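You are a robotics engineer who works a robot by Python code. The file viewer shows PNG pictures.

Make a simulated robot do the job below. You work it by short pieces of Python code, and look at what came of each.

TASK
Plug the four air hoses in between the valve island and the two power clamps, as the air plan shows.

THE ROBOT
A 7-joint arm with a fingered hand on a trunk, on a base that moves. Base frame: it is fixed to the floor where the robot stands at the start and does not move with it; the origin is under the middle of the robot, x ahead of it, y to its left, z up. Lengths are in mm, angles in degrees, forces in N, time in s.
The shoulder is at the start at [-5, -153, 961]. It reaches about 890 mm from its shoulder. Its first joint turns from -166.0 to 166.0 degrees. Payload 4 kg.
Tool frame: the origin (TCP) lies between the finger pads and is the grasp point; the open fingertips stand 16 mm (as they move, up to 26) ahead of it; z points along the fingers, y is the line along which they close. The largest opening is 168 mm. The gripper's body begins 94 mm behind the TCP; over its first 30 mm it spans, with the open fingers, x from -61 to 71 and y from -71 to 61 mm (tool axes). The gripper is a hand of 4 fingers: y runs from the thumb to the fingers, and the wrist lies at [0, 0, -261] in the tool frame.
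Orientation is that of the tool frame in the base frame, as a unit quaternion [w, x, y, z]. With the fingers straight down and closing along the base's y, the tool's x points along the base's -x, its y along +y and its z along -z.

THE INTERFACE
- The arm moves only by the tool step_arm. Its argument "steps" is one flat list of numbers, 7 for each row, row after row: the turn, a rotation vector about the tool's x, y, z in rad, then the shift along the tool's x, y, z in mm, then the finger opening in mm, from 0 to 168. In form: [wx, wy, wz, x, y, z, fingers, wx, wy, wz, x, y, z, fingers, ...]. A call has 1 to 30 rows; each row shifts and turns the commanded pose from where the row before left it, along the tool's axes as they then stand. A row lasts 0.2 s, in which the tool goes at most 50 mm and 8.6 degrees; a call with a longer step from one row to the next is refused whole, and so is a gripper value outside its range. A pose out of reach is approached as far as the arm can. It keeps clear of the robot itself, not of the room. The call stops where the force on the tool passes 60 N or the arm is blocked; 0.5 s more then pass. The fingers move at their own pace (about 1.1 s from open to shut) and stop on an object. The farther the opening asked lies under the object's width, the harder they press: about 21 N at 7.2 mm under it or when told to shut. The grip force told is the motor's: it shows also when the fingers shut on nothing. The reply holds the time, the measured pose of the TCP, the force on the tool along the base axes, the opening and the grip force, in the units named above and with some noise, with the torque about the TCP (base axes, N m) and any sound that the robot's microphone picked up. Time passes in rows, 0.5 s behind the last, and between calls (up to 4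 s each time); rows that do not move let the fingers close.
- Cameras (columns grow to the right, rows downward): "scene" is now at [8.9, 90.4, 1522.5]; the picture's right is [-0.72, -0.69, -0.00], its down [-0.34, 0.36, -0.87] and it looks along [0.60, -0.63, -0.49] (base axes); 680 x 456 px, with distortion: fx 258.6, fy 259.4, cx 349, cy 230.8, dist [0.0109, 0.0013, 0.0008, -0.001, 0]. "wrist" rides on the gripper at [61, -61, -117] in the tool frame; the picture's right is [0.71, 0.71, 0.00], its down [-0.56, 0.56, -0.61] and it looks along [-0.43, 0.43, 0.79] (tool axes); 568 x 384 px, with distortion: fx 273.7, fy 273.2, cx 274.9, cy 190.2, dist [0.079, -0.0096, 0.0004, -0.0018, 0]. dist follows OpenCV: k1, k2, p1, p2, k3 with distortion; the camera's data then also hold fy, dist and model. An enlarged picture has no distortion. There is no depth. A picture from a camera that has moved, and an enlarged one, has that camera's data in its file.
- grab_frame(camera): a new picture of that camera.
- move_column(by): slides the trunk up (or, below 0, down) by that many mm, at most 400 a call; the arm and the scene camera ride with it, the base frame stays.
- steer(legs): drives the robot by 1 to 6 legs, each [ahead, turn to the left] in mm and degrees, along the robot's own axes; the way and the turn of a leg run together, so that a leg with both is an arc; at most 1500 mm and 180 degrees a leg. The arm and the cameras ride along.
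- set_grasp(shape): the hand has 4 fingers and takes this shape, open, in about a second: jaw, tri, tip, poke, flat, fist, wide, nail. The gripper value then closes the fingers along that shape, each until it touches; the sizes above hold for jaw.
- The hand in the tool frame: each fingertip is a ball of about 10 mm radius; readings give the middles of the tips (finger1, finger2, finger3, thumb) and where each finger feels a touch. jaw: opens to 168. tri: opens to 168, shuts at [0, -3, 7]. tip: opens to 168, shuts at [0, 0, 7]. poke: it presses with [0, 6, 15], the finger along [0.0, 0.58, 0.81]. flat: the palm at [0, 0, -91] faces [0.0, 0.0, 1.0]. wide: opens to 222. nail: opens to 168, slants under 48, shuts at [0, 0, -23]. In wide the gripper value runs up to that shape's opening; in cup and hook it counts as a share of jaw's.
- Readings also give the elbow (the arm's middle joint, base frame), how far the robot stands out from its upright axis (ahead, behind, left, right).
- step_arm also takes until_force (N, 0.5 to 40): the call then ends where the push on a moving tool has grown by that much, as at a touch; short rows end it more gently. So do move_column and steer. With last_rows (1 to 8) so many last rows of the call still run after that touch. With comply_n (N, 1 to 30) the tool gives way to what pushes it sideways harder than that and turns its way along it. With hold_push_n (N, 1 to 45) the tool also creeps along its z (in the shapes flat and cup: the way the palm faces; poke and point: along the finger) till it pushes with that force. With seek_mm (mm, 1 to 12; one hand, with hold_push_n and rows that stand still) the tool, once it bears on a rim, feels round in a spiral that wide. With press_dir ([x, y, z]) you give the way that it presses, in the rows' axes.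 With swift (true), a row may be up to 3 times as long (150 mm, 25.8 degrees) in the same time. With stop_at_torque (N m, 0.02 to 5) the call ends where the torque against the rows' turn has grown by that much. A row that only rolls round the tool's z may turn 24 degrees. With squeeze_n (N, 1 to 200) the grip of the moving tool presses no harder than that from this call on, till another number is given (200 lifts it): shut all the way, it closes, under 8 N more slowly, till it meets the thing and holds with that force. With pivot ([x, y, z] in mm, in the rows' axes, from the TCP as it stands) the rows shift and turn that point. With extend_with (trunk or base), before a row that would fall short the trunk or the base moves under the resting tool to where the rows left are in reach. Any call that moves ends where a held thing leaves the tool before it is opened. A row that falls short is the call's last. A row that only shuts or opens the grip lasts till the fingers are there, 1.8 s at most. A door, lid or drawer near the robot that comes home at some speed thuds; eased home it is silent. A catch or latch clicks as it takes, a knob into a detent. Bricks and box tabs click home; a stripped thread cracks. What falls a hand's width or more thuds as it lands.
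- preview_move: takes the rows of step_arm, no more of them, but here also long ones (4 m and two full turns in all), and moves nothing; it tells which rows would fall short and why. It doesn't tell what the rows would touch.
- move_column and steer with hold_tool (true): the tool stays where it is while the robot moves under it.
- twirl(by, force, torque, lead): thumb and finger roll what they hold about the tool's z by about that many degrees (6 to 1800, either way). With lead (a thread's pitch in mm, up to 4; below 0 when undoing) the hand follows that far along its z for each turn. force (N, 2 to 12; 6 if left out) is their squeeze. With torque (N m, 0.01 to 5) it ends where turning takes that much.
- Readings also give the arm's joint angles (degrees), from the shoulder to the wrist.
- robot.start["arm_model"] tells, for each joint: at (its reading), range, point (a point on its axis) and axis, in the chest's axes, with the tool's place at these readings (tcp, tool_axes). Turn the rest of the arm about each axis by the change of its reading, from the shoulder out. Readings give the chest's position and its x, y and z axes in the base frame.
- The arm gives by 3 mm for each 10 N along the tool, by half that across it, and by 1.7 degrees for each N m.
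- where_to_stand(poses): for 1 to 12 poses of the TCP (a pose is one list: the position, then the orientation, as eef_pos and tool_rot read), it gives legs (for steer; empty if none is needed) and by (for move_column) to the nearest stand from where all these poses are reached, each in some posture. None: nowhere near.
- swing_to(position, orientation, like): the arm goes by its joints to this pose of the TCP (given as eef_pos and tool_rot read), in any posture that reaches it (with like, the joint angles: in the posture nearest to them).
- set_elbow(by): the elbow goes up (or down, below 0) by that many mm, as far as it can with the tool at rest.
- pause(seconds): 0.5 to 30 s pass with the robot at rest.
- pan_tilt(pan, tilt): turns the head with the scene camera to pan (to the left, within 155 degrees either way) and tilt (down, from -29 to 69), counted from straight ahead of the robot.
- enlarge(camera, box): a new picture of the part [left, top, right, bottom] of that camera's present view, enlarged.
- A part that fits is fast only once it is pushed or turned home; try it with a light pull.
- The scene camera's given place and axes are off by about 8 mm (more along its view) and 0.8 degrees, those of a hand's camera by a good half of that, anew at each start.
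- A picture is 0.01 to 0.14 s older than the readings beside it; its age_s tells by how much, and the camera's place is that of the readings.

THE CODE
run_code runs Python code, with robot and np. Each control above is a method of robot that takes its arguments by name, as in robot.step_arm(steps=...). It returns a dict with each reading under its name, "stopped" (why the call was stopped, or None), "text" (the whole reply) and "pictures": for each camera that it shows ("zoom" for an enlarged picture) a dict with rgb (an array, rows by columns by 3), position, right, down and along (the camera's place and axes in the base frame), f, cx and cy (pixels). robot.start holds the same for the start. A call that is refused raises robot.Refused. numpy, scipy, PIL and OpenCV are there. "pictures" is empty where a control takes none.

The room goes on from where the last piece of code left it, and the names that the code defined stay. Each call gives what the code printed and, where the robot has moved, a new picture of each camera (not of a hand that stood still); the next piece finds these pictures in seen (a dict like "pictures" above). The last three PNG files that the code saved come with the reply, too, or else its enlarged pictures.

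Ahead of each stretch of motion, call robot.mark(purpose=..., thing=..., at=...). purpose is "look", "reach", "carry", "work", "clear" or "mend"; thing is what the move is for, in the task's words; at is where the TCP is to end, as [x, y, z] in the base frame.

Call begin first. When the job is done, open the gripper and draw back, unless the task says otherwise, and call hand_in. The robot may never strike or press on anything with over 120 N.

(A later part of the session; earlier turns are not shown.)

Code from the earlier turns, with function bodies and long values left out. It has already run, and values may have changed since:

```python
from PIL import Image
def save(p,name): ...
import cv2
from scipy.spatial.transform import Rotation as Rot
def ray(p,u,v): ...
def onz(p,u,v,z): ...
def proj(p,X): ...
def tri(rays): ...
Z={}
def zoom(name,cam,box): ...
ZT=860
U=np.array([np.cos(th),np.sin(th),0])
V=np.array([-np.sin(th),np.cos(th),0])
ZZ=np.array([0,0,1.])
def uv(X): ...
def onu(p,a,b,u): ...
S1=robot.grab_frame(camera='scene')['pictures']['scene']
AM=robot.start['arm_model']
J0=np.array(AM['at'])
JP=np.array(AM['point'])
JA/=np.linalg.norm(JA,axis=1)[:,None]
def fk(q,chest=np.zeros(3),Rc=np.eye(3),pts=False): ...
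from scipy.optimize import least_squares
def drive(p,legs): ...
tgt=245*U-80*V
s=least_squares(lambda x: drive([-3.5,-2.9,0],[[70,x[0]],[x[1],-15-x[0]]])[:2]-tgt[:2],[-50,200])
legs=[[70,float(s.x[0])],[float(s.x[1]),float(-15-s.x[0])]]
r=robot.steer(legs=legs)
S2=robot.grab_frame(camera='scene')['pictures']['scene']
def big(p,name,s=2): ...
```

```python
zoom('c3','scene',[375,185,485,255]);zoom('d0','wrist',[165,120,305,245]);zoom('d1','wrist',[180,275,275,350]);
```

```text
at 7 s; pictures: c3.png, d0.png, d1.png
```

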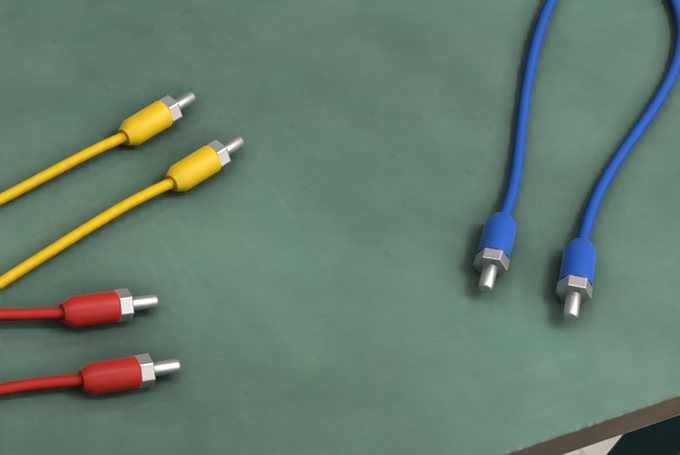

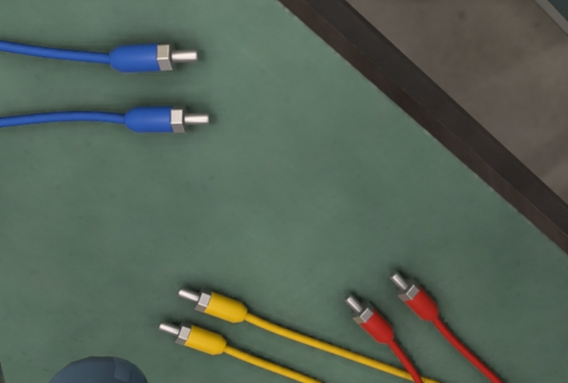

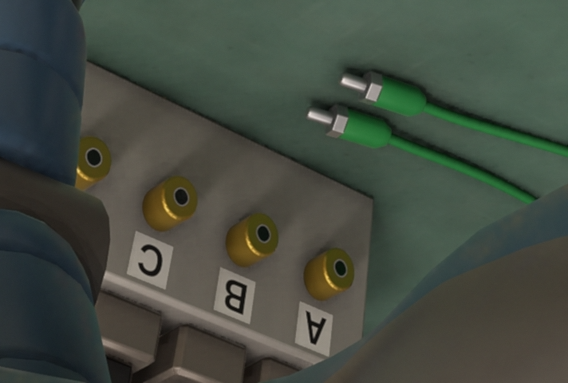

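```python
from scipy import ndimage as ndi
def hole(p,u,v,rad=14):
    im=p['rgb'].astype(float);g=im.mean(2)
    u=int(round(u));v=int(round(v));x0=max(u-rad,0);y0=max(v-rad,0)
    sub=g[y0:v+rad+1,x0:u+rad+1]
    sub=ndi.zoom(sub,4,order=1,grid_mode=True,mode='nearest')
    cy,cx=(v-y0)*4+2,(u-x0)*4+2
    c=np.median(sub[cy-5:cy+6,cx-5:cx+6])
    lab,_=ndi.label(sub<c+28)
    m=lab==lab[cy,cx]
    yy,xx=np.nonzero(m)
    return (x0+(xx.mean()+.5)/4-.5,y0+(yy.mean()+.5)/4-.5),m.sum()/16
OBS=[] # (pic name, cam, point, u, v, sigma px)
def addholes(n,cam,d,rad=14):
    for k,q in d.items():
        c,a=hole(Z[n],*q,rad=rad); print(n,k,np.round(c,1),round(a),end=' | ')
        OBS.append((n,cam,k,c[0],c[1],0.7))
    print()
addholes('a2','s',dict(A=(219,271),B=(313,245),C=(402,219),D=(488,195)))
addholes('a4','s',dict(LO=(203,347),LS=(333,311)));addholes('a3','s',dict(RO=(253,347),RS=(343,322)))
addholes('b0','s',dict(A=(215,268),B=(294,264),C=(372,261),D=(450,257)))
addholes('b1','s',dict(LO=(224,340),LS=(327,336)));addholes('b2','s',dict(RO=(219,342),RS=(322,338)))
addholes('c0','s',dict(A=(236,289),B=(323,269),C=(407,249),D=(489,230)))
addholes('c1','s',dict(LO=(219,371),LS=(338,343)));addholes('c2','s',dict(RO=(243,350),RS=(337,328)))
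addholes('d1','w',dict(A=(340,268),B=(262,233),C=(181,197),D=(94,157)))
def add(n,cam,d,s=1.5):
    for k,q in d.items(): OBS.append((n,cam,k,q[0],q[1],s))
# nipple tips (centre of end face)
add('a1','s',dict(y1=(455,85),y2=(512,118),r1=(430,277),r2=(460,336)),2)
add('a2','s',dict(g1=(356,343),g2=(389,373)),2)
add('a5','s',dict(b1=(287,372),b2=(390,386)),2)
add('b3','s',dict(y1=(180,123),y2=(213,159),r1=(114,250),r2=(121,294),b1=(394,290),b2=(463,320)),2)
add('b0','s',dict(g1=(304,364),g2=(326,397)),2)
add('c0','s',dict(g1=(357,367),g2=(387,406)),2)
add('c3','s',dict(y1=(192,96),y2=(241,141),r1=(157,301),r2=(179,365),b1=(485,287),b2=(571,314)),2)
add('d0','w',dict(b2=(196,56),b1=(208,119),y2=(180,292),y1=(161,326),r1=(349,298),r2=(394,276)),1.5)
add('d1','w',dict(g2=(342,78),g1=(308,113)),2)
CAM={'s':np.zeros(6),'w':np.zeros(6)}
def corr(p,cam,c=None):
    c=CAM[cam] if c is None else c
    R=np.stack([p['right'],p['down'],p['along']],1)
    R2=R@Rot.from_rotvec(np.radians(c[:3])).as_matrix()
    q=dict(p);q['position']=np.array(p['position'])+R@c[3:];q['right'],q['down'],q['along']=R2.T
    return q
PT={}
def bundle(extra=None,verbose=True):
    names=sorted({o[2] for o in OBS})
    X0=[]
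    for k in names:
        rs=[ray(corr(Z[o[0]],o[1]),o[3],o[4]) for o in OBS if o[2]==k]
        X0.append(PT[k] if k in PT else tri(rs)[0])
    def res(x,det=False):
        cs={'s':x[:6],'w':x[6:12]};P=dict(zip(names,x[12:].reshape(-1,3)))
        cache={};out=[];D=[]
        for n,cam,k,a,b,s in OBS:
            if n not in cache: cache[n]=corr(Z[n],cam,cs[cam])
            e=proj(cache[n],P[k])[0]-[a,b]
            dist=np.linalg.norm(P[k]-cache[n]['position']); mm=dist/cache[n]['f']
            sg=np.hypot(s,0.4/mm)
            out+=list(e/sg);D.append((n,k,e*mm))
        out+=list(x[:3]/0.6)+list(x[3:6]/6)+list(x[6:9]/0.4)+list(x[9:12]/3.5)
        if extra: out+=list(extra(P))
        return D if det else np.array(out)
    s=least_squares(res,np.r_[CAM['s'],CAM['w'],np.ravel(X0)],loss='soft_l1',f_scale=2)
    CAM['s']=s.x[:6];CAM['w']=s.x[6:12]
    for k,X in zip(names,s.x[12:].reshape(-1,3)): PT[k]=X
    cov=np.linalg.inv(s.jac.T@s.jac);sd=np.sqrt(np.diag(cov))
    print('cost',s.cost,'n',len(s.fun));print('s',CAM['s'],sd[:6]);print('w',CAM['w'],sd[6:12])
    if verbose:
        for i,k in enumerate(names): print(k,PT[k],uv(PT[k]),sd[12+3*i:15+3*i])
        D=res(s.x,True)
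        for n in dict.fromkeys(d[0] for d in D): print(n,np.mean([d[2] for d in D if d[0]==n],0),np.abs([d[2] for d in D if d[0]==n]).max().round(2),end=' | ')
bundle()
```

```text
a2 A [219.  271.5] 116 | a2 B [312.6 244.9] 109 | a2 C [402.  219.5] 101 | a2 D [487.6 195.3] 92 | 
a4 LO [203.  347.7] 145 | a4 LS [333.  310.8] 131 | 
a3 RO [253.7 347.5] 86 | a3 RS [342.8 322.3] 79 | 
b0 A [215.1 268.1] 87 | b0 B [293.9 264.4] 85 | b0 C [372.3 260.8] 86 | b0 D [450.4 257.2] 85 | 
b1 LO [223.5 340.4] 107 | b1 LS [326.1 335.6] 107 | 
b2 RO [219.2 342. ] 109 | b2 RS [322.  337.2] 108 | 
c0 A [236.3 289.4] 91 | c0 B [322.6 268.9] 91 | c0 C [407.  248.9] 84 | c0 D [489.6 229.5] 80 | 
c1 LO [218.6 370.9] 116 | c1 LS [336.8 342.9] 111 | 
c2 RO [243.5 350. ] 80 | c2 RS [337.2 327.9] 77 | 
d1 A [340.  267.8] 109 | d1 B [263.  233.2] 123 | d1 C [180.9 196.4] 140 | d1 D [ 93.4 157. ] 150 | 
cost 8.59078632505042 n 132
s [ -0.47   0.05  -0.01  11.27   7.72 -19.04] [0.11 0.08 0.06 3.5  2.54 1.98]
w [-0.25  0.29 -0.14  0.22  2.19  0.83] [0.23 0.23 0.21 2.57 3.01 2.81]
A [ 895.64 -267.17  923.46] [934.17 -29.52 923.46] [3.74 2.33 3.45]
B [ 881.45 -320.34  923.38] [934.03 -84.55 923.38] [3.68 2.25 3.42]
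C [ 867.29 -373.54  923.25] [ 933.93 -139.6   923.25] [3.63 2.17 3.41]
D [ 853.07 -426.74  923.15] [ 933.78 -194.67  923.15] [3.58 2.11 3.41]
LO [985.32  63.29 923.23] [936.46 312.88 923.23] [4.66 2.89 3.53]
LS [968.3    0.53 923.28] [936.04 247.86 923.28] [4.63 2.75 3.63]
RO [ 797.78 -632.38  922.9 ] [ 932.86 -407.61  922.9 ] [3.94 2.85 3.77]
RS [ 780.74 -695.15  922.93] [ 932.41 -472.65  922.93] [3.87 2.98 3.74]
b1 [ 441.45 -552.62  868.58] [ 567.97 -421.52  868.58] [2.87 2.03 2.89]
b2 [ 404.37 -575.25  869.16] [ 537.9  -452.87  869.16] [2.77 2.07 2.9 ]
g1 [ 844.01 -317.65  870.84] [897.15 -91.51 870.84] [3.89 2.33 3.58]
g2 [ 804.86 -315.91  869.95] [858.86 -99.83 869.95] [3.81 2.3  3.45]
r1 [ 531.62 -405.68  869.37] [ 617.61 -256.42  869.37] [3.2  2.04 2.81]
r2 [ 495.45 -388.62  869.54] [ 578.28 -249.16  869.54] [3.14 2.03 2.71]
y1 [ 625.74 -513.82  870.82] [ 736.24 -336.93  870.82] [3.32 2.08 3.19]
y2 [ 585.85 -514.26  870.55] [ 697.78 -347.55  870.55] [3.23 2.05 3.09]
a2 [-0.06  0.07] 0.27 | a4 [0.02 0.04] 0.05 | a3 [-0.03  0.04] 0.06 | b0 [ 0.02 -0.04] 0.63 | b1 [ 0.02 -0.02] 0.03 | b2 [ 0.02 -0.01] 0.03 | c0 [ 0.06 -0.06] 0.34 | c1 [-0.03 -0.01] 0.05 | c2 [ 0.02 -0.01] 0.03 | d1 [ 0.02 -0.02] 0.14 | a1 [ 0.28 -0.31] 0.54 | a5 [-0.12  0.01] 0.21 | b3 [-0.3   0.15] 1.05 | c3 [-0.02  0.14] 0.44 | d0 [-0.04  0.04] 0.44 |
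at 7 s; pictures: none, as the robot has not moved
```

```python
th=np.radians(-15.1); U=np.array([np.cos(th),np.sin(th),0]); V=np.array([-np.sin(th),np.cos(th),0])
def xyz(u,v,z): return U*u+V*v+ZZ*z
ZT=861
S2c=corr(S2,'s')
for q in [(302,720),(1075,458),(328,370),(893,260)]: print('corner',uv(onz(S2c,q[0]/2,q[1]/2,ZT)))
for q in [(602,687),(650,648),(700,620),(770,600),(835,598)]: print('plat',uv(onz(S2c,q[0]/2,q[1]/2,935)))
for k in PT: print(k,uv(PT[k]))
c0=corr(Z['c0'],'s')
il=uv(onz(c0,190,352,ZT));ir=uv(onz(c0,532,270,ZT));print('island',il,ir)
print('top of face',uv(onu(c0,161,232,il[0])),uv(onu(c0,534,148,il[0])))
# solenoid top front edge
print('sol',uv(tri([ray(c0,176,131),ray(corr(Z['b0'],'s'),195,102),ray(corr(Z['a2'],'s'),148,116)])[0]))
print('valve top',uv(tri([ray(c0,173,175),ray(corr(Z['b0'],'s'),184,150),ray(corr(Z['a2'],'s'),147,162)])[0]))
c1=corr(Z['c1'],'s');b1=corr(Z['b1'],'s');a4=corr(Z['a4'],'s')
print('L cyl top',uv(tri([ray(c1,128,311),ray(b1,165,262),ray(a4,117,292)])[0]))
print('L head top',uv(tri([ray(c1,363,232),ray(b1,376,226),ray(a4,378,196)])[0]))
print('L orange',uv(tri([ray(c1,418,180),ray(b1,426,190),ray(a4,430,147)])[0]))
print('L pad',uv(tri([ray(c1,327,68),ray(b1,374,56),ray(a4,353,46)])[0]))
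d0=corr(Z['d0'],'w')
for n,q in dict(rear=(124,118),cone=(135,119),hex0=(172,120),hex1=(184,120),tip=(209,119),top=(155,107),bot=(155,132.5),nt=(196,114),nb=(196,124)).items(): print(n,uv(onz(d0,*q,869.5)))
zoom('d2','wrist',[175,145,220,172]);zoom('c4','scene',[380,225,410,252]);
```

```text
corner [488.42 470.66 861.  ]
corner [ 485.5  -682.15  861.  ]
corner [1100.45  469.06  861.  ]
corner [1047.22 -688.12  861.  ]
plat [384.61 117.57 935.  ]
plat [407.01  55.36 935.  ]
plat [418.11 -10.22 935.  ]
plat [412.5  -99.25 935.  ]
plat [ 388.24 -175.53  935.  ]
A [934.31 -24.63 923.46]
B [934.46 -79.66 923.38]
C [ 934.65 -134.71  923.25]
D [ 934.78 -189.78  923.15]
LO [934.81 317.78 923.23]
LS [934.73 252.76 923.28]
RO [ 934.98 -402.72  922.9 ]
RS [ 934.87 -467.76  922.93]
b1 [ 570.17 -418.54  868.58]
b2 [ 540.26 -450.05  869.16]
g1 [897.61 -86.81 870.84]
g2 [859.37 -95.34 869.95]
r1 [ 618.94 -253.18  869.37]
r2 [ 579.58 -246.13  869.54]
y1 [ 737.99 -333.07  870.82]
y2 [ 699.59 -343.89  870.55]
island [956.28  10.   861.  ] [ 955.   -227.56  861.  ]
top of face [956.28  10.68 960.51] [ 956.28 -226.9   959.93]
sol [ 972.14  -11.02 1015.09]
valve top [974.51  -4.78 984.24]
L cyl top [948.68 345.09 966.87]
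L head top [946.37 212.47 985.36]
L orange [968.44 179.65 995.32]
L pad [ 980.17  200.4  1066.46]
rear [ 605.56 -455.44  869.5 ]
cone [ 601.36 -450.3   869.5 ]
hex0 [ 585.75 -433.95  869.5 ]
hex1 [ 580.5  -428.78  869.5 ]
tip [ 568.96 -418.44  869.5 ]
top [ 585.53 -446.7   869.5 ]
bot [ 600.75 -435.94  869.5 ]
nt [ 571.77 -426.21  869.5 ]
nb [ 577.57 -421.85  869.5 ]
at 7 s; pictures: d2.png, c4.png
```

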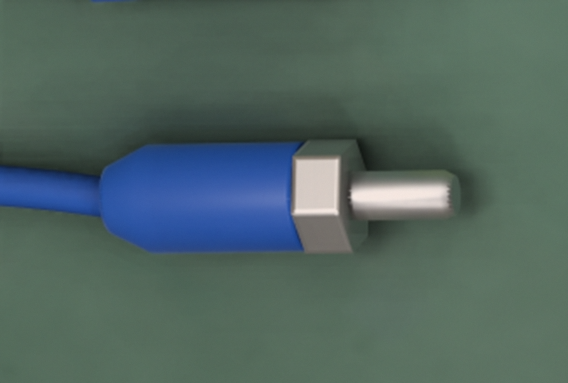

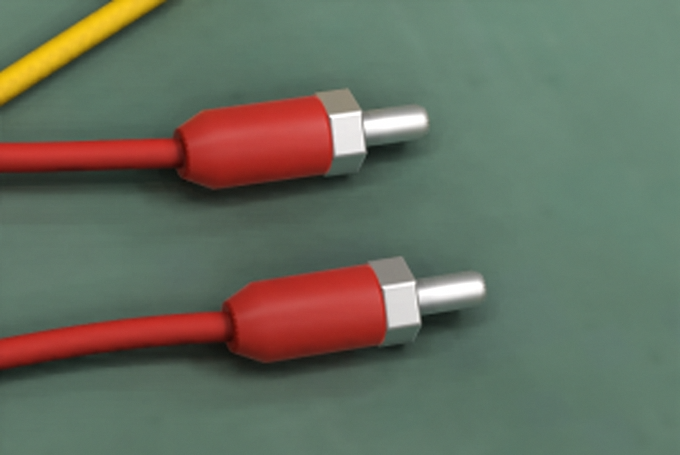

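```python
from scipy.optimize import minimize
ANG=np.linspace(0,2*np.pi,24,endpoint=False)
DIM=dict(R=8.2,hexL=7.5,cyl=31.5,end=38.0,Re=4.8,nip=14.5,Rn=3.5)
def frame(n):
    n=n/np.linalg.norm(n);l=np.cross(ZZ,n);l/=np.linalg.norm(l);return n,l,np.cross(n,l)
def ring(H,n,s,r):
    n,l,w=frame(n);return H-n*s+r*(np.outer(np.cos(ANG),l)+np.outer(np.sin(ANG),w))
def parts(H,n,D=None):
    D=D or DIM
    return dict(sleeve=np.vstack([ring(H,n,D['hexL'],D['R']),ring(H,n,D['cyl'],D['R']),ring(H,n,D['end'],D['Re'])]),
      hex=np.vstack([ring(H,n,0,D['R']*1.05),ring(H,n,D['hexL'],D['R']*1.05)]),
      nip=np.vstack([ring(H,n,0,D['Rn']),ring(H,n,-D['nip']+.8,D['Rn']),ring(H,n,-D['nip'],D['Rn']-.8)]))
def hullpx(p,X): return cv2.convexHull(proj(p,X).astype(np.float32))[:,0]
def polymask(shape,h,ss=1):
    m=np.zeros(shape[:2],np.uint8);cv2.fillConvexPoly(m,np.round(h*16).astype(np.int32),255,cv2.LINE_AA,4);return m/255.
def colmask(rgb,col):
    f=rgb.astype(float)+4;s=f.sum(2);r,g,b=f[...,0]/s,f[...,1]/s,f[...,2]/s
    sg=lambda x:1/(1+np.exp(-x))
    if col=='r': return sg((r-0.47)/0.02)*sg((0.3-g)/0.01)
    if col=='y': return sg((0.2-b)/0.02)*sg((r-0.38)/0.02)*sg((g-0.33)/0.01)
    if col=='b': return sg((b-0.46)/0.02)
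    if col=='g': return sg((g-0.49)/0.015)
    if col=='m': return sg((0.035-(g-r))/0.01)*sg((0.05-(r-g))/0.01)*sg((b-0.27)/0.01)*sg((0.39-b)/0.01)
def nvec(hd,pitch=0):
    a=np.radians(hd);b=np.radians(pitch);return (U*np.cos(a)+V*np.sin(a))*np.cos(b)+ZZ*np.sin(b)
def score(p,ms,H,n,D=None):
    P=parts(H,n,D);hs={k:hullpx(p,X) for k,X in P.items()}
    al=np.vstack(list(hs.values()));x0,y0=np.maximum(al.min(0).astype(int)-3,0);x1,y1=al.max(0).astype(int)+4
    mc=ms[0][y0:y1,x0:x1];mm=ms[1][y0:y1,x0:x1]
    if mc.size==0: return 0
    M={k:polymask(mc.shape,h-[x0,y0]) for k,h in hs.items()}
    met=np.maximum(M['hex'],M['nip'])
    if (p['position']-H)@n>0: sl=M['sleeve']*(1-met)
    else: sl=M['sleeve'];met=met*(1-sl)
    px=(np.linalg.norm(H-p['position'])/p['f'])**2
    return ((sl*(2*mc-1)).sum()+(met*(2*mm-1)).sum())*px
def fitplug(views,col,u,v,hd,z=None,free=False,pitch=0):
    z=ZT+8.5 if z is None else z
    MS=[(colmask(p['rgb'],col),colmask(p['rgb'],'m')) for p in views]
    def un(x): return xyz(x[0],x[1],x[3] if free else z),nvec(x[2],x[4] if free else pitch)
    f=lambda x:-sum(score(p,m,*un(x)) for p,m in zip(views,MS))
    x=np.array([u,v,hd]+([z,pitch] if free else []),float)
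    for st in (4,1.5):
        s=minimize(f,x,method='Nelder-Mead',options=dict(initial_simplex=np.vstack([x,x+st*np.eye(len(x))]),xatol=.03,fatol=.05,maxfev=700));x=s.x
    return x,-s.fun/len(views),un(x)
def overlay(p,plugs,name=None,pts=(),s=1):
    im=cv2.resize(p['rgb'],None,fx=s,fy=s,interpolation=cv2.INTER_CUBIC)
    for H,n in plugs:
        for X in parts(H,n).values(): cv2.polylines(im,[np.round(((hullpx(p,X)+.5)*s-.5)*16).astype(np.int32)],True,(255,0,255),1,cv2.LINE_AA,4)
    for X in pts:
        q=(proj(p,X)[0]+.5)*s-.5;cv2.drawMarker(im,(int(round(q[0])),int(round(q[1]))),(0,255,255),cv2.MARKER_CROSS,9,1)
    if name: Image.fromarray(im).save(name)
    return im
C=lambda n,cam='s':corr(Z[n],cam)
PL={}
for k,col,views,hd in [('b1','b',[C('d2','w'),C('c3')],135),('r1','r',[C('c4'),C('d0','w')],-100),('r2','r',[C('c4'),C('d0','w')],-100),('y1','y',[C('c3'),C('d0','w')],-105),('y2','y',[C('c3'),C('d0','w')],-105),('g1','g',[C('c0'),C('d1','w')],-100),('g2','g',[C('c0'),C('d1','w')],-100),('b2','b',[C('d0','w'),C('c3')],135)]:
    H=uv(PT[k]-nvec(hd)*14)
    x,sc,pl=fitplug(views,col,H[0],H[1],hd,free=True);PL[k]=pl;print(k,x,round(sc))
overlay(C('d2','w'),[PL['b1']],'o0.png');overlay(C('c4'),[PL['r1'],PL['r2']],'o1.png');overlay(C('c0'),[PL['g1'],PL['g2']],'o2.png',pts=[PT[k] for k in 'ABCD']);
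```

```text
b1 [ 579.82 -427.51  136.86  867.62    2.13] 448
r1 [ 624.04 -239.94  -96.7   865.83   -4.9 ] 496
r2 [ 584.07 -233.13  -98.06  865.91   -1.03] 497
y1 [ 736.84 -319.76  -72.29  867.45   -0.44] 596
y2 [ 698.64 -330.39  -72.56  867.12   -0.56] 581
g1 [896.39 -72.99 -80.82 869.11   4.33] 323
g2 [858.75 -81.42 -80.4  868.49   4.08] 293
b2 [ 550.19 -458.72  139.22  867.46    2.2 ] 463
at 7 s; pictures: o0.png, o1.png, o2.png
```

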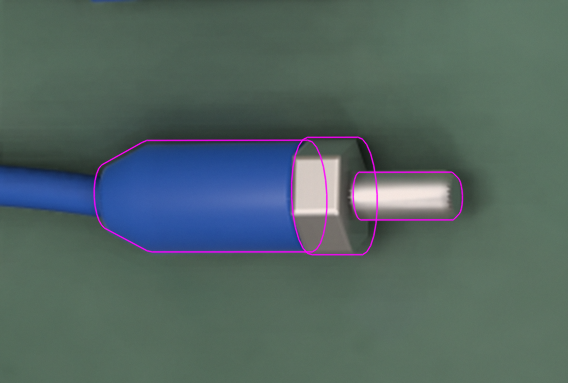

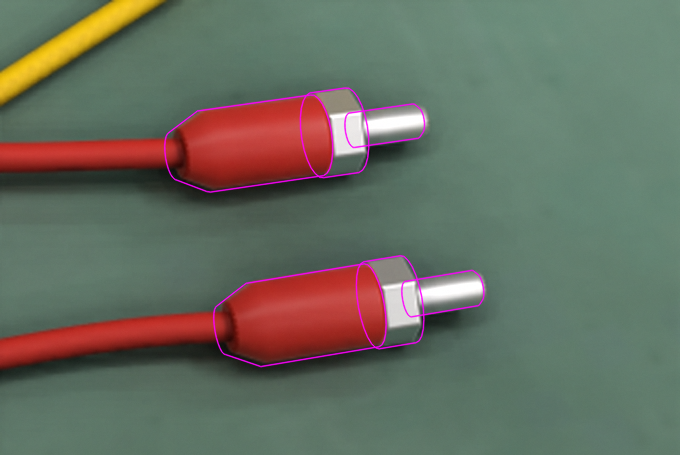

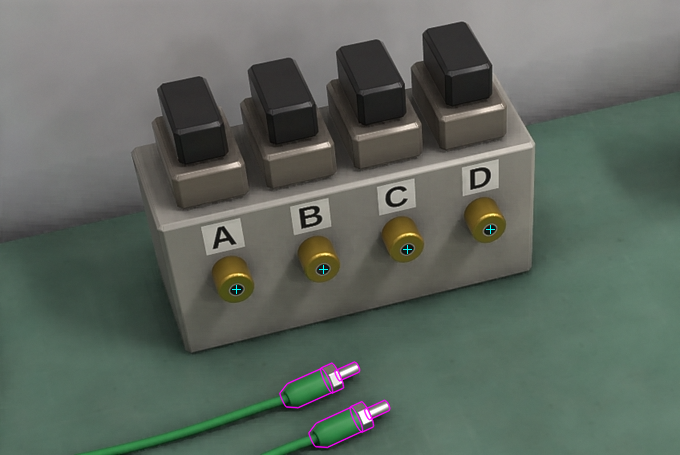

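```python
from scipy.interpolate import PchipInterpolator
DIM.update(R=8.0,cyl=30.3,end=36.5,nip=14.3)
ZT=860
def Rtool(hd,roll=0,pitch=0):
    n,l,w=frame(nvec(hd,pitch));a=np.radians(roll)
    z=-w*np.cos(a)-l*np.sin(a);m=np.cross(z,n)
    return np.stack([-(n+m)/2**.5,(n-m)/2**.5,z],1)
def q2R(q): return Rot.from_quat([q[1],q[2],q[3],q[0]]).as_matrix()
def R2q(R): q=Rot.from_matrix(R).as_quat();return [float(q[3]),float(q[0]),float(q[1]),float(q[2])]
def angs(R,near=0):
    n=(-R[:,0]+R[:,1])/2**.5;hd=np.degrees(np.arctan2(n@V,n@U));pitch=np.degrees(np.arcsin(n[2]))
    _,l,w=frame(n);z=R[:,2];roll=np.degrees(np.arctan2(-z@l,-z@w))
    return hd+360*round((near-hd)/360),roll,pitch
ST={'r':r,'hd':45,'w':168}
def state():
    r=ST['r'];return np.r_[uv(r['eef_pos']),angs(q2R(r['tool_rot']),ST['hd']),ST['w']]
def pose(s): return xyz(*s[:3]),Rtool(*s[3:6])
def plan(wps,vmax=45,wmax=8.0,start=None,ease=2.0):
    W=np.array([state() if start is None else start]+[list(w) for w in wps],float)
    seg=np.maximum(np.maximum(np.linalg.norm(np.diff(W[:,:3],axis=0),axis=1)/vmax,np.linalg.norm(np.diff(W[:,3:6],axis=0),axis=1)/wmax),0.05)
    t=np.r_[0,np.cumsum(seg)];f=PchipInterpolator(t,W,axis=0)
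    tt=np.linspace(0,t[-1],1500);D=f(tt)
    c=np.r_[0,np.cumsum(np.maximum(np.maximum(np.linalg.norm(np.diff(D[:,:3],axis=0),axis=1)/vmax,np.linalg.norm(np.diff(D[:,3:6],axis=0),axis=1)/wmax),1e-7))]
    N=max(int(np.ceil(c[-1])),1)
    while True:
        k=np.arange(N)+.5;sp=np.minimum(1,np.minimum(k+.3,N-k+.3)/max(ease,1e-3))
        if sp.sum()>=c[-1]: break
        N+=1
    s=np.cumsum(sp)/sp.sum()*c[-1]
    return W[0],f(np.interp(s,c,tt))
def rows_of(s0,S,p0=None):
    p,R=pose(s0) if p0 is None else p0;out=[]
    for s in S:
        p2,R2=pose(s);out.append(list(Rot.from_matrix(R.T@R2).as_rotvec())+list(R.T@(p2-p))+[float(np.clip(s[6],0,168))]);p,R=p2,R2
    return out
def flat(rows): return [float(x) for r_ in rows for x in r_]
def show(r):
    ST['r']=r;s=state();ST['hd']=s[3]
    print('t',r['t'],'stop',r['stopped'],'| uvz',s[:3],'ang',s[3:6],'| F(uvz)',uv(r['ft_force']),'T',uv(r['ft_torque']),'| w',r['width'],'gf',r['grasp_force'])
    print('  tips',r['fingertips'],'j',r['joint angles'],'trunk',r['trunk travel left (down, up)'])
    known={'t','eef_pos','tool_rot','ft_force','ft_torque','width','grasp_force','shape','fingertips','joint angles','elbow','trunk travel left (down, up)','robot x, y, heading','stands out','chest position','chest axes','head pan, tilt'}
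    for l in r['text'].split('\n'):
        if l.split(':')[0] not in known: print('  >',l)
def go(wps,vmax=45,wmax=8.0,ease=2.0,hold=0,start=None,**kw):
    s0,S=plan(wps,vmax,wmax,start=start,ease=ease);rows=rows_of(s0,S)+[[0]*6+[float(S[-1][6])]]*hold
    while rows:
        r=robot.step_arm(steps=flat(rows[:30]),**kw);ST['w']=rows[:30][-1][6];rows=rows[30:]
        ST['hd']=S[-1][3] if not rows else S[min(29,len(S)-1)][3]
        show(r)
        if r['stopped']: break
    return r
def prev(wps,**kw):
    s0,S=plan(wps,**kw);rows=rows_of(s0,S);print(len(rows),'rows')
    if len(rows)>30:
        k=int(np.ceil(len(rows)/30));S=S[::-1][::k][::-1];rows=rows_of(s0,S)
    print(robot.preview_move(steps=flat(rows))['text'])
robot.mark(purpose='reach',thing='stand at the bench with the air hoses',at=[256,-557,1196])
r=robot.steer(legs=[[40,0]]);show(r);print(r['robot x, y, heading'],r['chest position'])
prev([[740,-190,1060,-45,0,0,60],[855,-58,945,-80,0,0,46]])
prev([[740,-190,1060,-45,0,0,60],[855,-58,885,-80,0,0,46],[800,-300,960,-20,0,0,46],[915,-468,936,0,10,0,46]])
prev([[740,-190,1060,-45,0,0,60],[730,-296,885,-72,0,0,46],[800,100,960,-20,0,0,46],[915,318,936,0,-10,0,46]])
```

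```text
t 8.2 stop None | uvz [ 388.47 -470.86 1195.8 ] ang [45.15  0.    0.  ] | F(uvz) [-0.52  0.38  0.2 ] T [ 0.02 -0.09 -0.01] | w 167.7 gf 0.1
  tips [[93.5, 0.2, 6.8], [-0.7, 92.6, 6.6], [-93.1, -0.1, 6.8], [-0.1, -92.6, 8.1]] j [113.1, -47.5, -8.9, 87.8, 0.1, 101.1, -155.6] trunk [-585.0, 5.0]
[255.9, -145.0, -15.0] [252.2, -144.5, 1100.4]
18 rows
every row is in reach
fingertips at the last pose, as now bent (base frame): [[883.0, -220.0, 938.0], [871.0, -351.0, 938.0], [740.0, -339.0, 938.0], [752.0, -208.0, 938.0]]
31 rows
every row is in reach
fingertips at the last pose, as now bent (base frame): [[716.0, -612.0, 917.0], [843.0, -647.0, 917.0], [809.0, -772.0, 940.0], [682.0, -737.0, 940.0]]
34 rows
every row is in reach
fingertips at the last pose, as now bent (base frame): [[922.0, 149.0, 940.0], [1048.0, 115.0, 940.0], [1015.0, -10.0, 918.0], [888.0, 24.0, 917.0]]
at 8 s; pictures: scene, wrist
```

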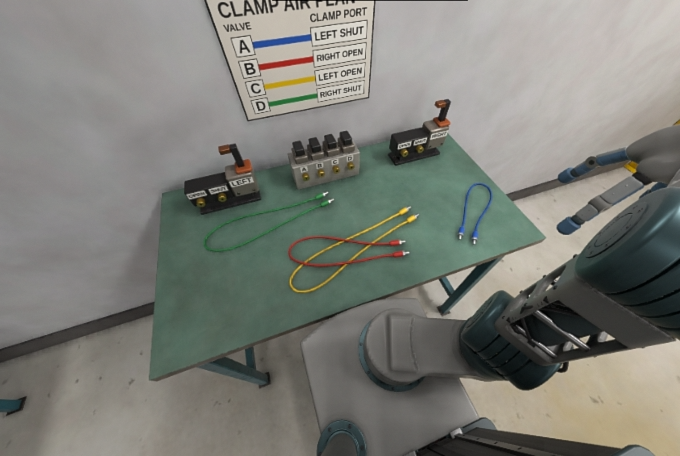

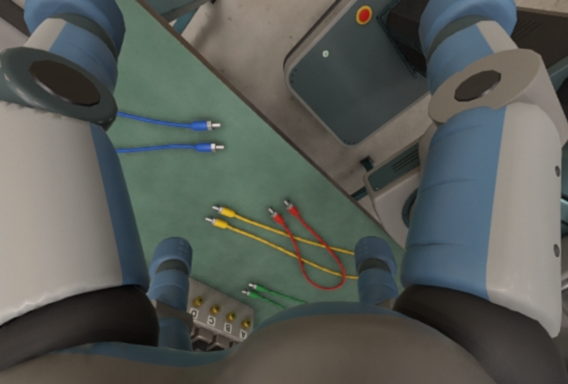

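```python
S3=robot.grab_frame(camera='scene')['pictures']['scene']
def zoomat(name,cam,X,half=40,base=None,savef=True):
    base=base or robot.grab_frame(camera=cam)['pictures'][cam]
    q=proj(corr(base,cam[0]),X).mean(0);H_,W_=base['rgb'].shape[:2]
    b=[max(q[0]-half,0),max(q[1]-half*.67,0),min(q[0]+half,W_-1),min(q[1]+half*.67,H_-1)]
    p=robot.enlarge(camera=cam,box=[float(x) for x in b])['pictures']['zoom'];Z[name]=p
    if savef: save(p,name+'.png')
    return corr(p,cam[0])
for n,ks in [('e0','ABCD'),('e1',['LO','LS']),('e2',['RO','RS'])]:
    p=zoomat(n,'scene',[PT[k] for k in ks],45,S3,False)
    for k in ks:
        q=proj(p,PT[k])[0];c,a=hole(Z[n],*q);print(k,np.array(c)-q,a)
        OBS.append((n,'s',k,c[0],c[1],0.7))
robot.mark(purpose='reach',thing='green hose, first plug',at=[float(x) for x in xyz(855,-58,885)])
r=go([[740,-190,1070,-45,0,0,70],[855,-58,945,-80.5,0,0,46]])
```

```text
A [-0.18  0.43] 170.3125
B [-0.16  0.59] 165.3125
C [-0.22  0.68] 158.1875
D [-0.25  0.77] 152.5625
LO [0.37 0.88] 220.0625
LS [0.23 0.84] 208.0625
RO [-0.54  0.61] 129.875
RS [-0.5   0.54] 123.4375
t 12.2 stop None | uvz [855.25 -57.28 945.5 ] ang [-80.75   0.11   0.31] | F(uvz) [-0.59  0.26  0.1 ] T [-0.01 -0.    0.03] | w 47.3 gf 0.2
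  tips [[31.3, 0.3, 5.4], [0.3, 31.9, 6.2], [-32.3, -0.4, 6.1], [-0.2, -34.0, 7.0]] j [27.5, -41.6, 19.2, 104.9, 0.5, 56.0, 49.6] trunk [-585.0, 5.0]
  > joints allow a turn about the tool's z of: [130.0, -220.0]
at 12 s; pictures: scene, wrist, 043_zoom.png, 044_zoom.png, 045_zoom.png
```

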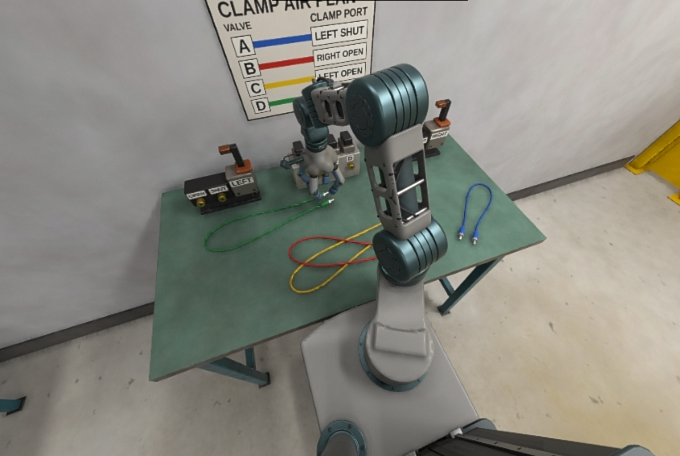

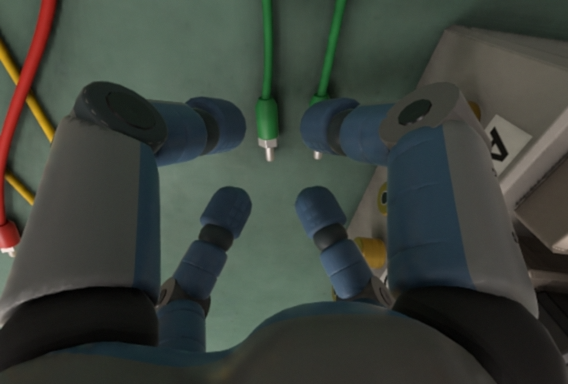

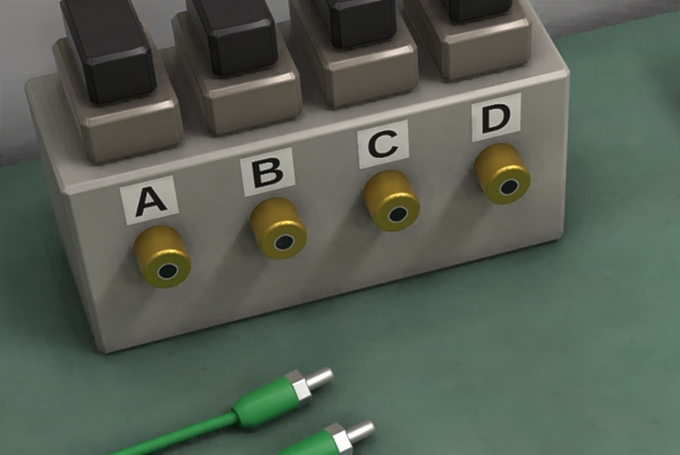

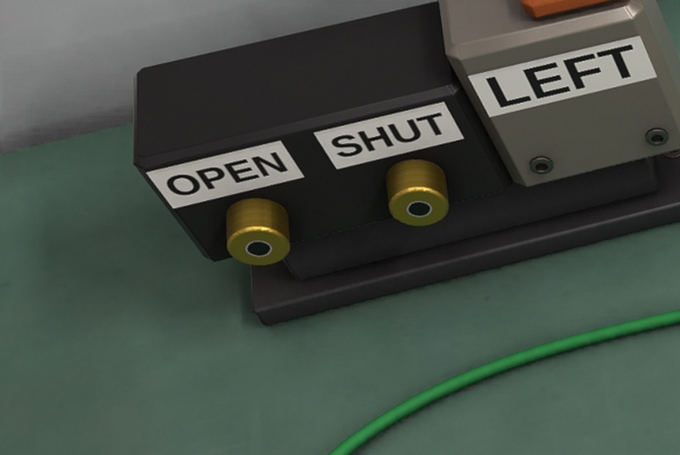

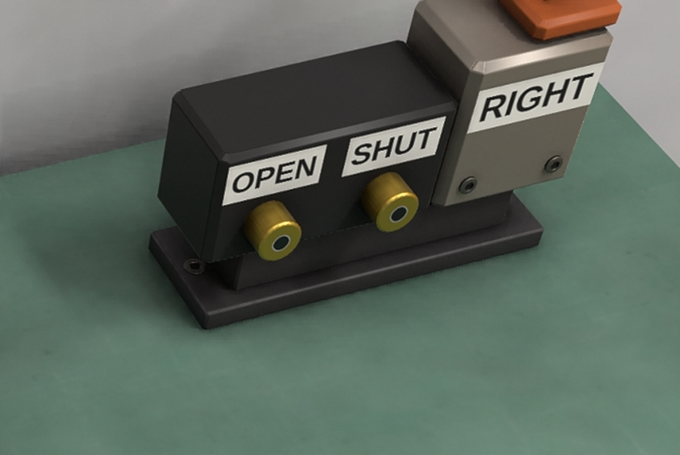

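```python
zoom('f0','scene',[275,140,365,215]);zoom('f1','wrist',[215,75,365,180]);W1=seen['wrist'];big(W1,'w1.png')
p=C('f1','w')
x,sc,pl=fitplug([p],'g',858.75,-81.4,-80.4,z=868);print(x,sc);overlay(p,[pl],'f1.png')
x2,sc,pl2=fitplug([p,C('c0')],'g',858.75,-81.4,-80.4,z=868,free=True);print(x2,sc)
print({k:v for k,v in W1.items() if k!='rgb'})
```

```text
[856.02 -81.37 -78.2 ] 266.0334900547821
[856.05 -80.54 -77.85 870.64   2.25] 226.35918589949455
{'position': array([ 820.6, -194.2, 1060.8]), 'right': array([ 0.99, -0.1 , -0.  ]), 'down': array([-0.08, -0.78,  0.62]), 'along': array([-0.07, -0.61, -0.79]), 'f': 273.7, 'cx': 274.9, 'cy': 190.2, 'fy': 273.2, 'dist': array([ 0.08, -0.01,  0.  , -0.  ,  0.  ]), 'model': 'radial', 'age_s': 0.037}
at 12 s; pictures: f0.png, w1.png, f1.png
```

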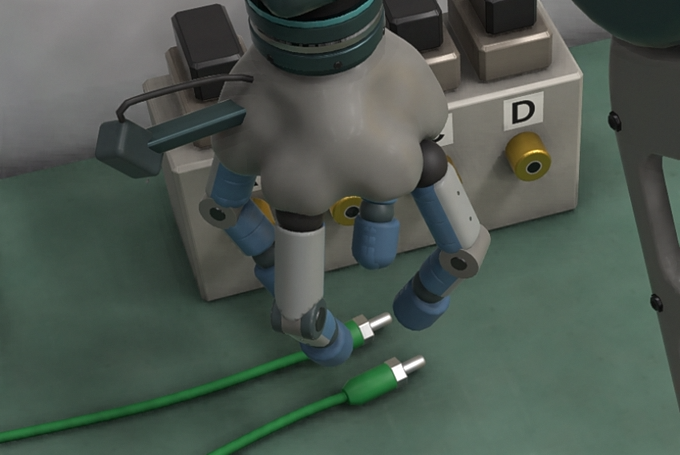

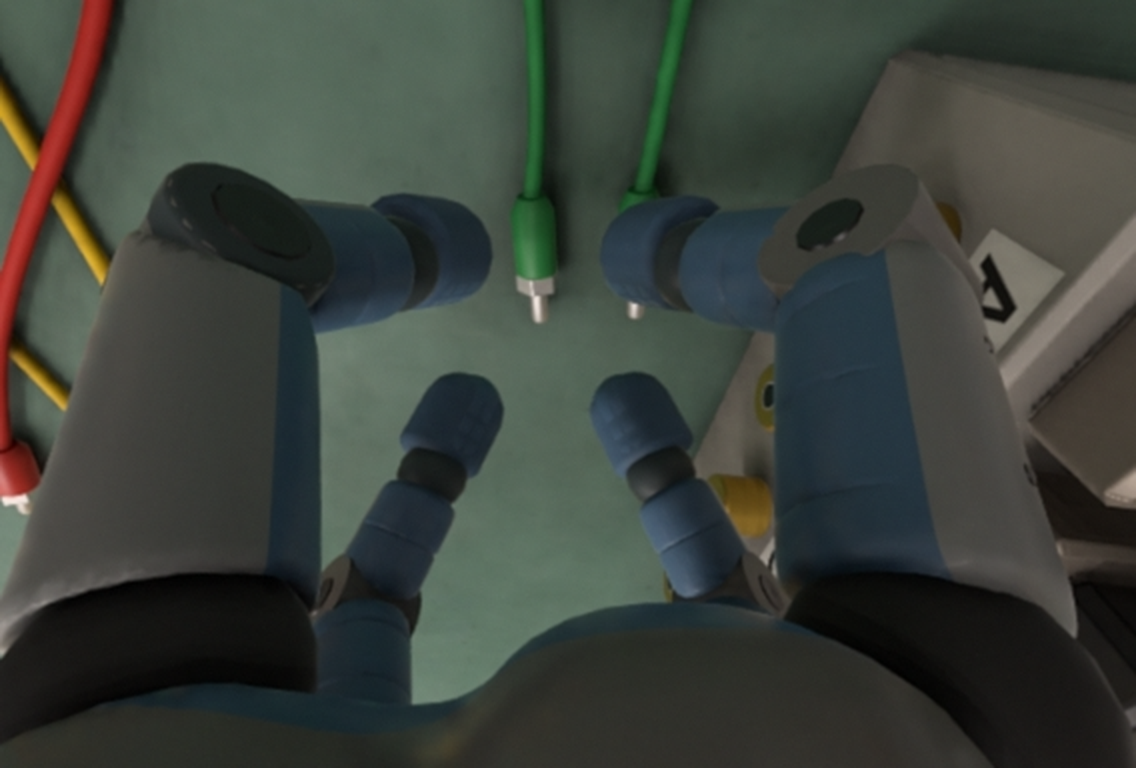

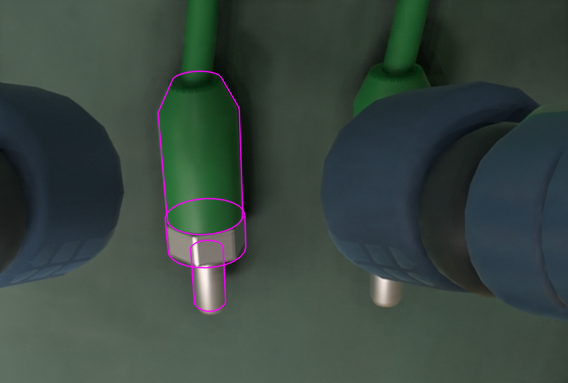

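```python
def toolpose(r=None):
    r=r or ST['r'];return np.array(r['eef_pos']),q2R(r['tool_rot'])
def tipsW(r=None):
    r=r or ST['r'];p,R=toolpose(r);return np.array(r['fingertips'])@R.T+p
p,R=toolpose()
Wc=corr(W1,'w');print(proj(Wc,tipsW()));print(proj(C('f0'),tipsW()))
def intool(ry): return R.T@(ry[0]-p),R.T@ry[1]
def rz(ry,a,mir=False):
    M=Rot.from_euler('z',a,degrees=True).as_matrix()
    if mir: M=np.diag([1,-1,1])@M
    return M@ry[0],M@ry[1]
rs=[rz(intool(ray(Wc,829/2,224/2)),0),rz(intool(ray(Wc,260/2,217/2)),90,True),rz(intool(ray(Wc,770/2,593/2)),-90),rz(intool(ray(C('f0'),459,262)),180,True)]
print('knuckle pin',tri(rs))
print('knuckle pin',tri(rs[:3]))
def drawtips(pc,name,s=1,r=None,plugs=(),pts=()):
    im=overlay(pc,plugs,None,pts,s)
    for X in tipsW(r):
        d=X-pc['position'];d/=np.linalg.norm(d);a=np.cross(d,[0.3,.5,.7]);a/=np.linalg.norm(a);b=np.cross(d,a)
        q=proj(pc,X+10*(np.outer(np.cos(ANG),a)+np.outer(np.sin(ANG),b)))
        cv2.polylines(im,[np.round(((q+.5)*s-.5)*16).astype(np.int32)],True,(255,255,0),1,cv2.LINE_AA,4)
    Image.fromarray(im).save(name)
zoom('f2','wrist',[165,85,385,235]);drawtips(C('f2','w'),'f2.png',2);drawtips(C('f0'),'f0.png',2,pts=[PT['D'],PT['B']])
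```

```text
[[317.89 131.83]
 [310.66 200.57]
 [232.33 200.72]
 [221.3  126.  ]]
[[295.94 284.85]
 [370.24 256.29]
 [408.76 310.55]
 [330.03 345.31]]
knuckle pin (array([ 63.94, -10.35, -45.53]), [0.37012868188343123, 1.377858713172885, 1.0493276512035403, 1.9835373066247932])
knuckle pin (array([ 63.65, -10.88, -45.21]), [1.0548351120712685, 0.7084829328166964, 0.41918167457230293])
at 12 s; pictures: f2.png, f0.png
```

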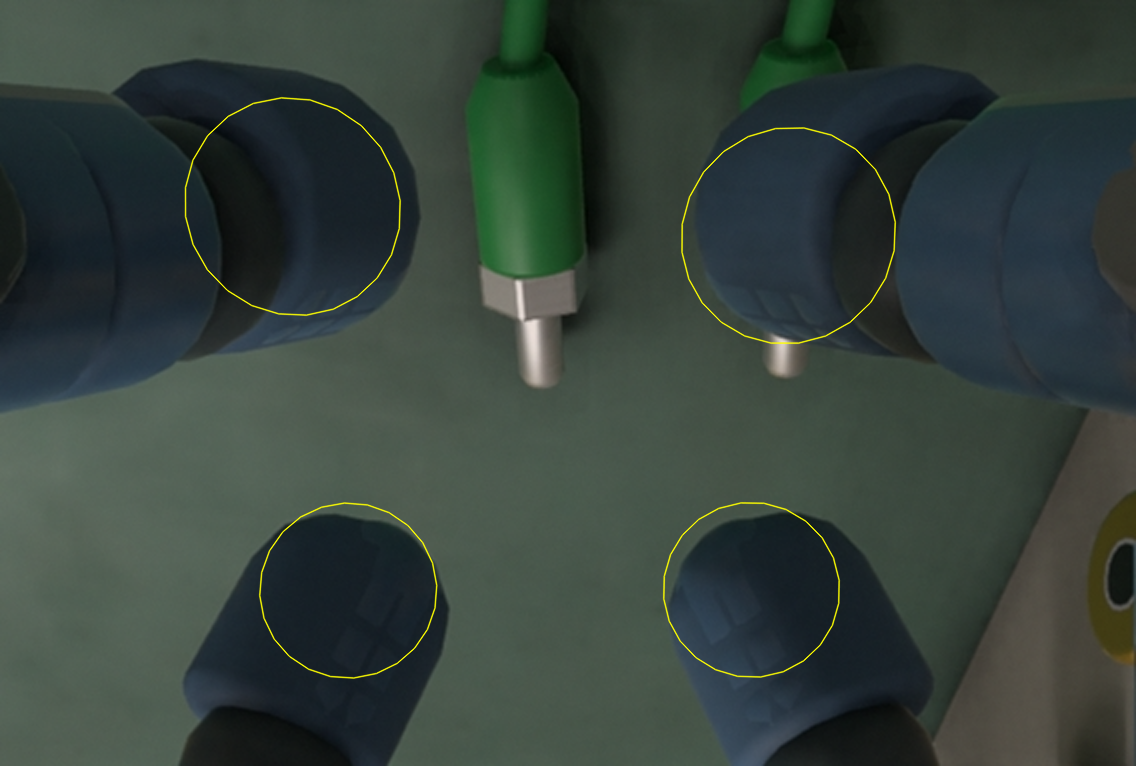

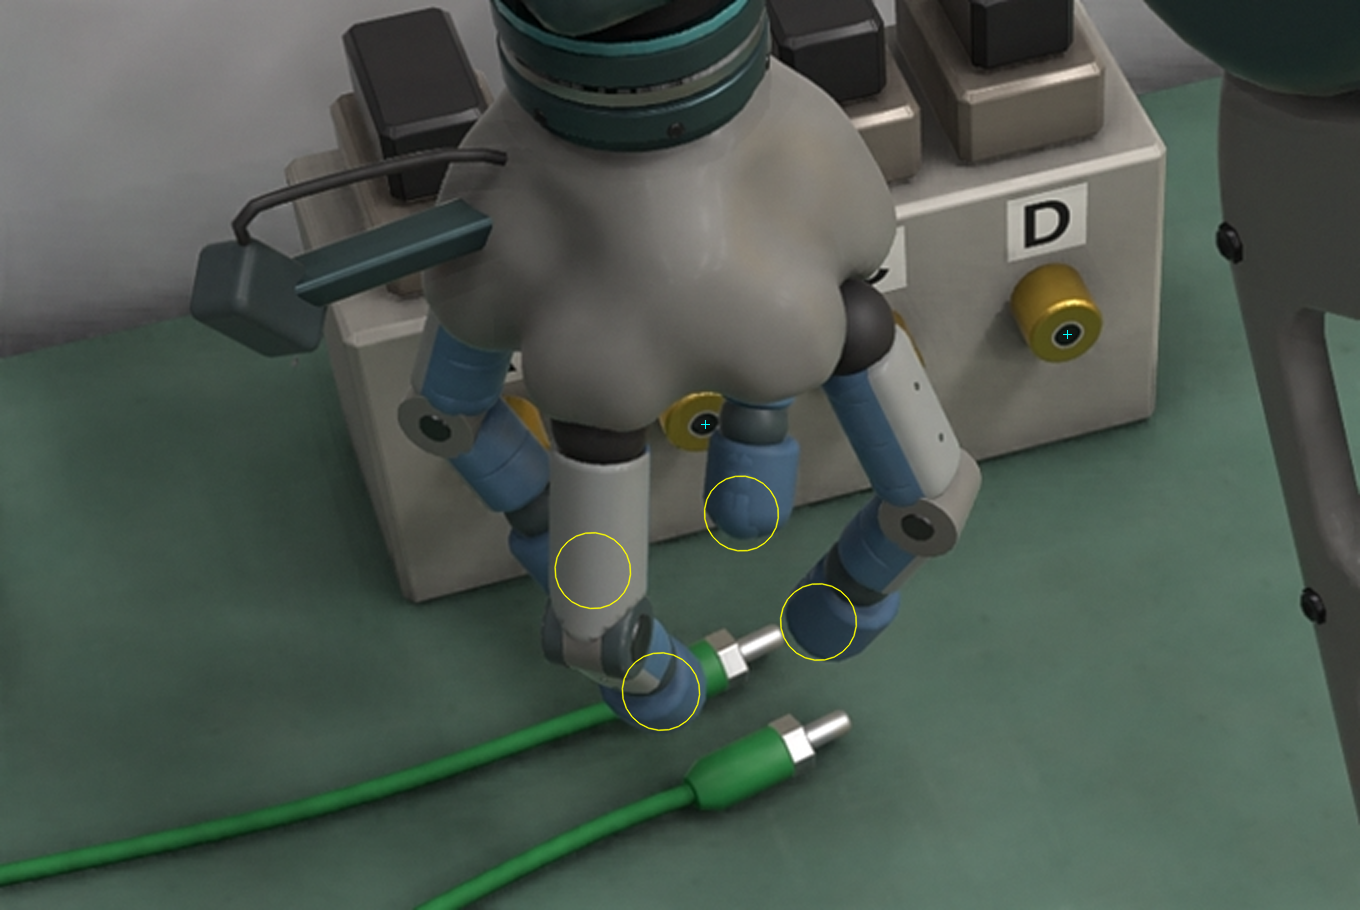

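```python
FIX=[]  # (pic, cam, X, u, v, su, sv)
T=tipsW()
FIX.append(('f2','w',(T[0]+T[3])/2,557/2,205/2,3,15));FIX.append(('f2','w',(T[1]+T[2])/2,559/2,597/2,3,10))
add('f2','w',dict(g2=(540/2,380/2),g1=(784.5/2,370/2)),1.5)
add('f0','s',dict(g2=(845/2,719/2),g1=(779/2,632/2)),2)
addholes('f0','s',dict(D=(533,167)))
def bundle(verbose=True,show_pts=None):
    names=sorted({o[2] for o in OBS})
    X0=[PT[k] if k in PT else tri([ray(corr(Z[o[0]],o[1]),o[3],o[4]) for o in OBS if o[2]==k])[0] for k in names]
    pics=list(dict.fromkeys((o[0],o[1]) for o in OBS+FIX))
    # each wrist pose has its own small reading noise
    groups=sorted({tuple(np.round(Z[n]['position'],0)//3) for n,c in pics if c=='w'})
    gi={n:groups.index(tuple(np.round(Z[n]['position'],0)//3)) for n,c in pics if c=='w'}
    nP=3*len(names)
    def res(x,det=False):
        cs={'s':x[:6],'w':x[6:12]};P=dict(zip(names,x[12:12+nP].reshape(-1,3)));G=x[12+nP:].reshape(-1,6)
        cache={n:corr(Z[n],c,cs[c]+(G[gi[n]] if c=='w' else 0)) for n,c in pics};out=[];D=[]
        for n,cam,k,a,b,s in OBS:
            e=proj(cache[n],P[k])[0]-[a,b]
            mm=np.linalg.norm(P[k]-cache[n]['position'])/cache[n]['f']
            out+=list(e/np.hypot(s,(0.3 if cam=='s' else 0.12)/mm));D.append((n,k,e*mm))
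        for n,cam,X,a,b,su,sv in FIX: out+=list((proj(corr(Z[n],cam,cs[cam]),X)[0]-[a,b])/[su,sv])
        out+=list(x[:3]/0.6)+list(x[3:6]/[6,6,14])+list(x[6:9]/0.4)+list(x[9:12]/[3.5,3.5,6])+list((G/[.05,.05,.05,.25,.25,.25]).ravel())
        return D if det else np.array(out)
    s=least_squares(res,np.r_[CAM['s'],CAM['w'],np.ravel(X0),np.zeros(6*len(groups))],loss='soft_l1',f_scale=2)
    CAM['s']=s.x[:6];CAM['w']=s.x[6:12]
    for k,X in zip(names,s.x[12:12+nP].reshape(-1,3)): PT[k]=X
    sd=np.sqrt(np.diag(np.linalg.inv(s.jac.T@s.jac)))
    print('cost',round(s.cost,1),'n',len(s.fun));print('s',CAM['s'],sd[:6]);print('w',CAM['w'],sd[6:12])
    for i,k in enumerate(names):
        if show_pts is None or k in show_pts: print(k,uv(PT[k]),sd[12+3*i:15+3*i])
    if verbose:
        D=res(s.x,True)
        for n in dict.fromkeys(d[0] for d in D): print(n,np.abs([d[2] for d in D if d[0]==n]).max().round(2),end=' | ')
        print()
bundle()
p=C('f1','w')
for vs in ([p],[C('f0')],[p,C('f0')]):
    print(fitplug(vs,'g',856,-81.4,-79,z=868,free=len(vs)>1)[:2])
AL=40
def tcp_for(P,hd,al=None,roll=0,a=18.1):
    al=AL if al is None else al
    R=Rtool(hd,roll,al);return list(uv(P-R@np.array([a/2**.5,-a/2**.5,6.3])))+[hd,roll,al]
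g=tcp_for(xyz(852,-57,871),-79);print(g)
prev([g+[41],tcp_for(xyz(800,-300,950),-30)+[0],tcp_for(xyz(910,-468,923),0)+[0]])
prev([g+[41],tcp_for(xyz(730,-296,871),-72)+[0],tcp_for(xyz(800,100,950),-20)+[0],tcp_for(xyz(910,318,923),0)+[0]])
```

```text
f0 D [533.4 167. ] 93 | 
cost 8.7 n 174
s [ -0.51   0.01  -0.04  12.25   8.56 -18.41] [0.08 0.05 0.04 1.32 1.2  0.86]
w [-0.19  0.52 -0.07 -1.67  1.87  0.61] [0.17 0.12 0.16 0.66 1.44 2.61]
A [933.03 -24.47 922.21] [1.09 1.06 2.21]
B [933.27 -79.49 922.03] [1.05 1.05 2.17]
C [ 933.57 -134.53  921.82] [1.03 1.05 2.14]
D [ 933.81 -189.6   921.64] [1.   1.05 2.11]
LO [933.13 317.69 922.08] [2.01 1.   2.16]
LS [933.13 252.72 922.09] [2.01 0.97 2.23]
RO [ 934.03 -402.33  921.46] [1.7  1.78 2.34]
RS [ 934.   -467.35  921.46] [1.65 1.89 2.32]
b1 [ 569.62 -418.65  867.26] [1.17 1.16 1.98]
b2 [ 539.78 -450.21  867.79] [1.13 1.21 1.98]
g1 [896.16 -86.65 869.84] [0.77 1.17 2.42]
g2 [858.09 -95.23 869.1 ] [0.64 1.03 2.26]
r1 [ 618.04 -253.16  868.3 ] [1.3  1.04 2.01]
r2 [ 578.67 -246.12  868.55] [1.25 1.01 1.97]
y1 [ 737.2  -332.99  869.49] [1.48 1.25 2.21]
y2 [ 698.85 -343.85  869.23] [1.41 1.21 2.14]
a2 0.43 | a4 0.02 | a3 0.08 | b0 0.54 | b1 0.03 | b2 0.03 | c0 0.34 | c1 0.24 | c2 0.14 | d1 0.24 | a1 0.63 | a5 0.23 | b3 1.01 | c3 0.35 | d0 0.37 | e0 0.19 | e1 0.14 | e2 0.13 | f2 0.08 | f0 0.85 | 
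(array([854.98, -80.86, -78.13]), np.float64(265.50837465368676))
(array([857.09, -81.11, -76.74]), np.float64(228.252753183505))
(array([855.12, -80.51, -77.75, 869.97,   2.69]), np.float64(238.78433828393298))
[np.float64(853.8729510422742), np.float64(-66.63549780624713), np.float64(887.4605357269759), -79, 0, 40]
18 rows
every row is in reach
fingertips at the last pose, as now bent (base frame): [[761.0, -667.0, 917.0], [795.0, -676.0, 946.0], [783.0, -720.0, 946.0], [750.0, -712.0, 916.0]]
28 rows
every row is in reach
fingertips at the last pose, as now bent (base frame): [[963.0, 93.0, 922.0], [996.0, 83.0, 951.0], [984.0, 40.0, 951.0], [951.0, 48.0, 920.0]]
at 12 s; pictures: scene, wrist
```

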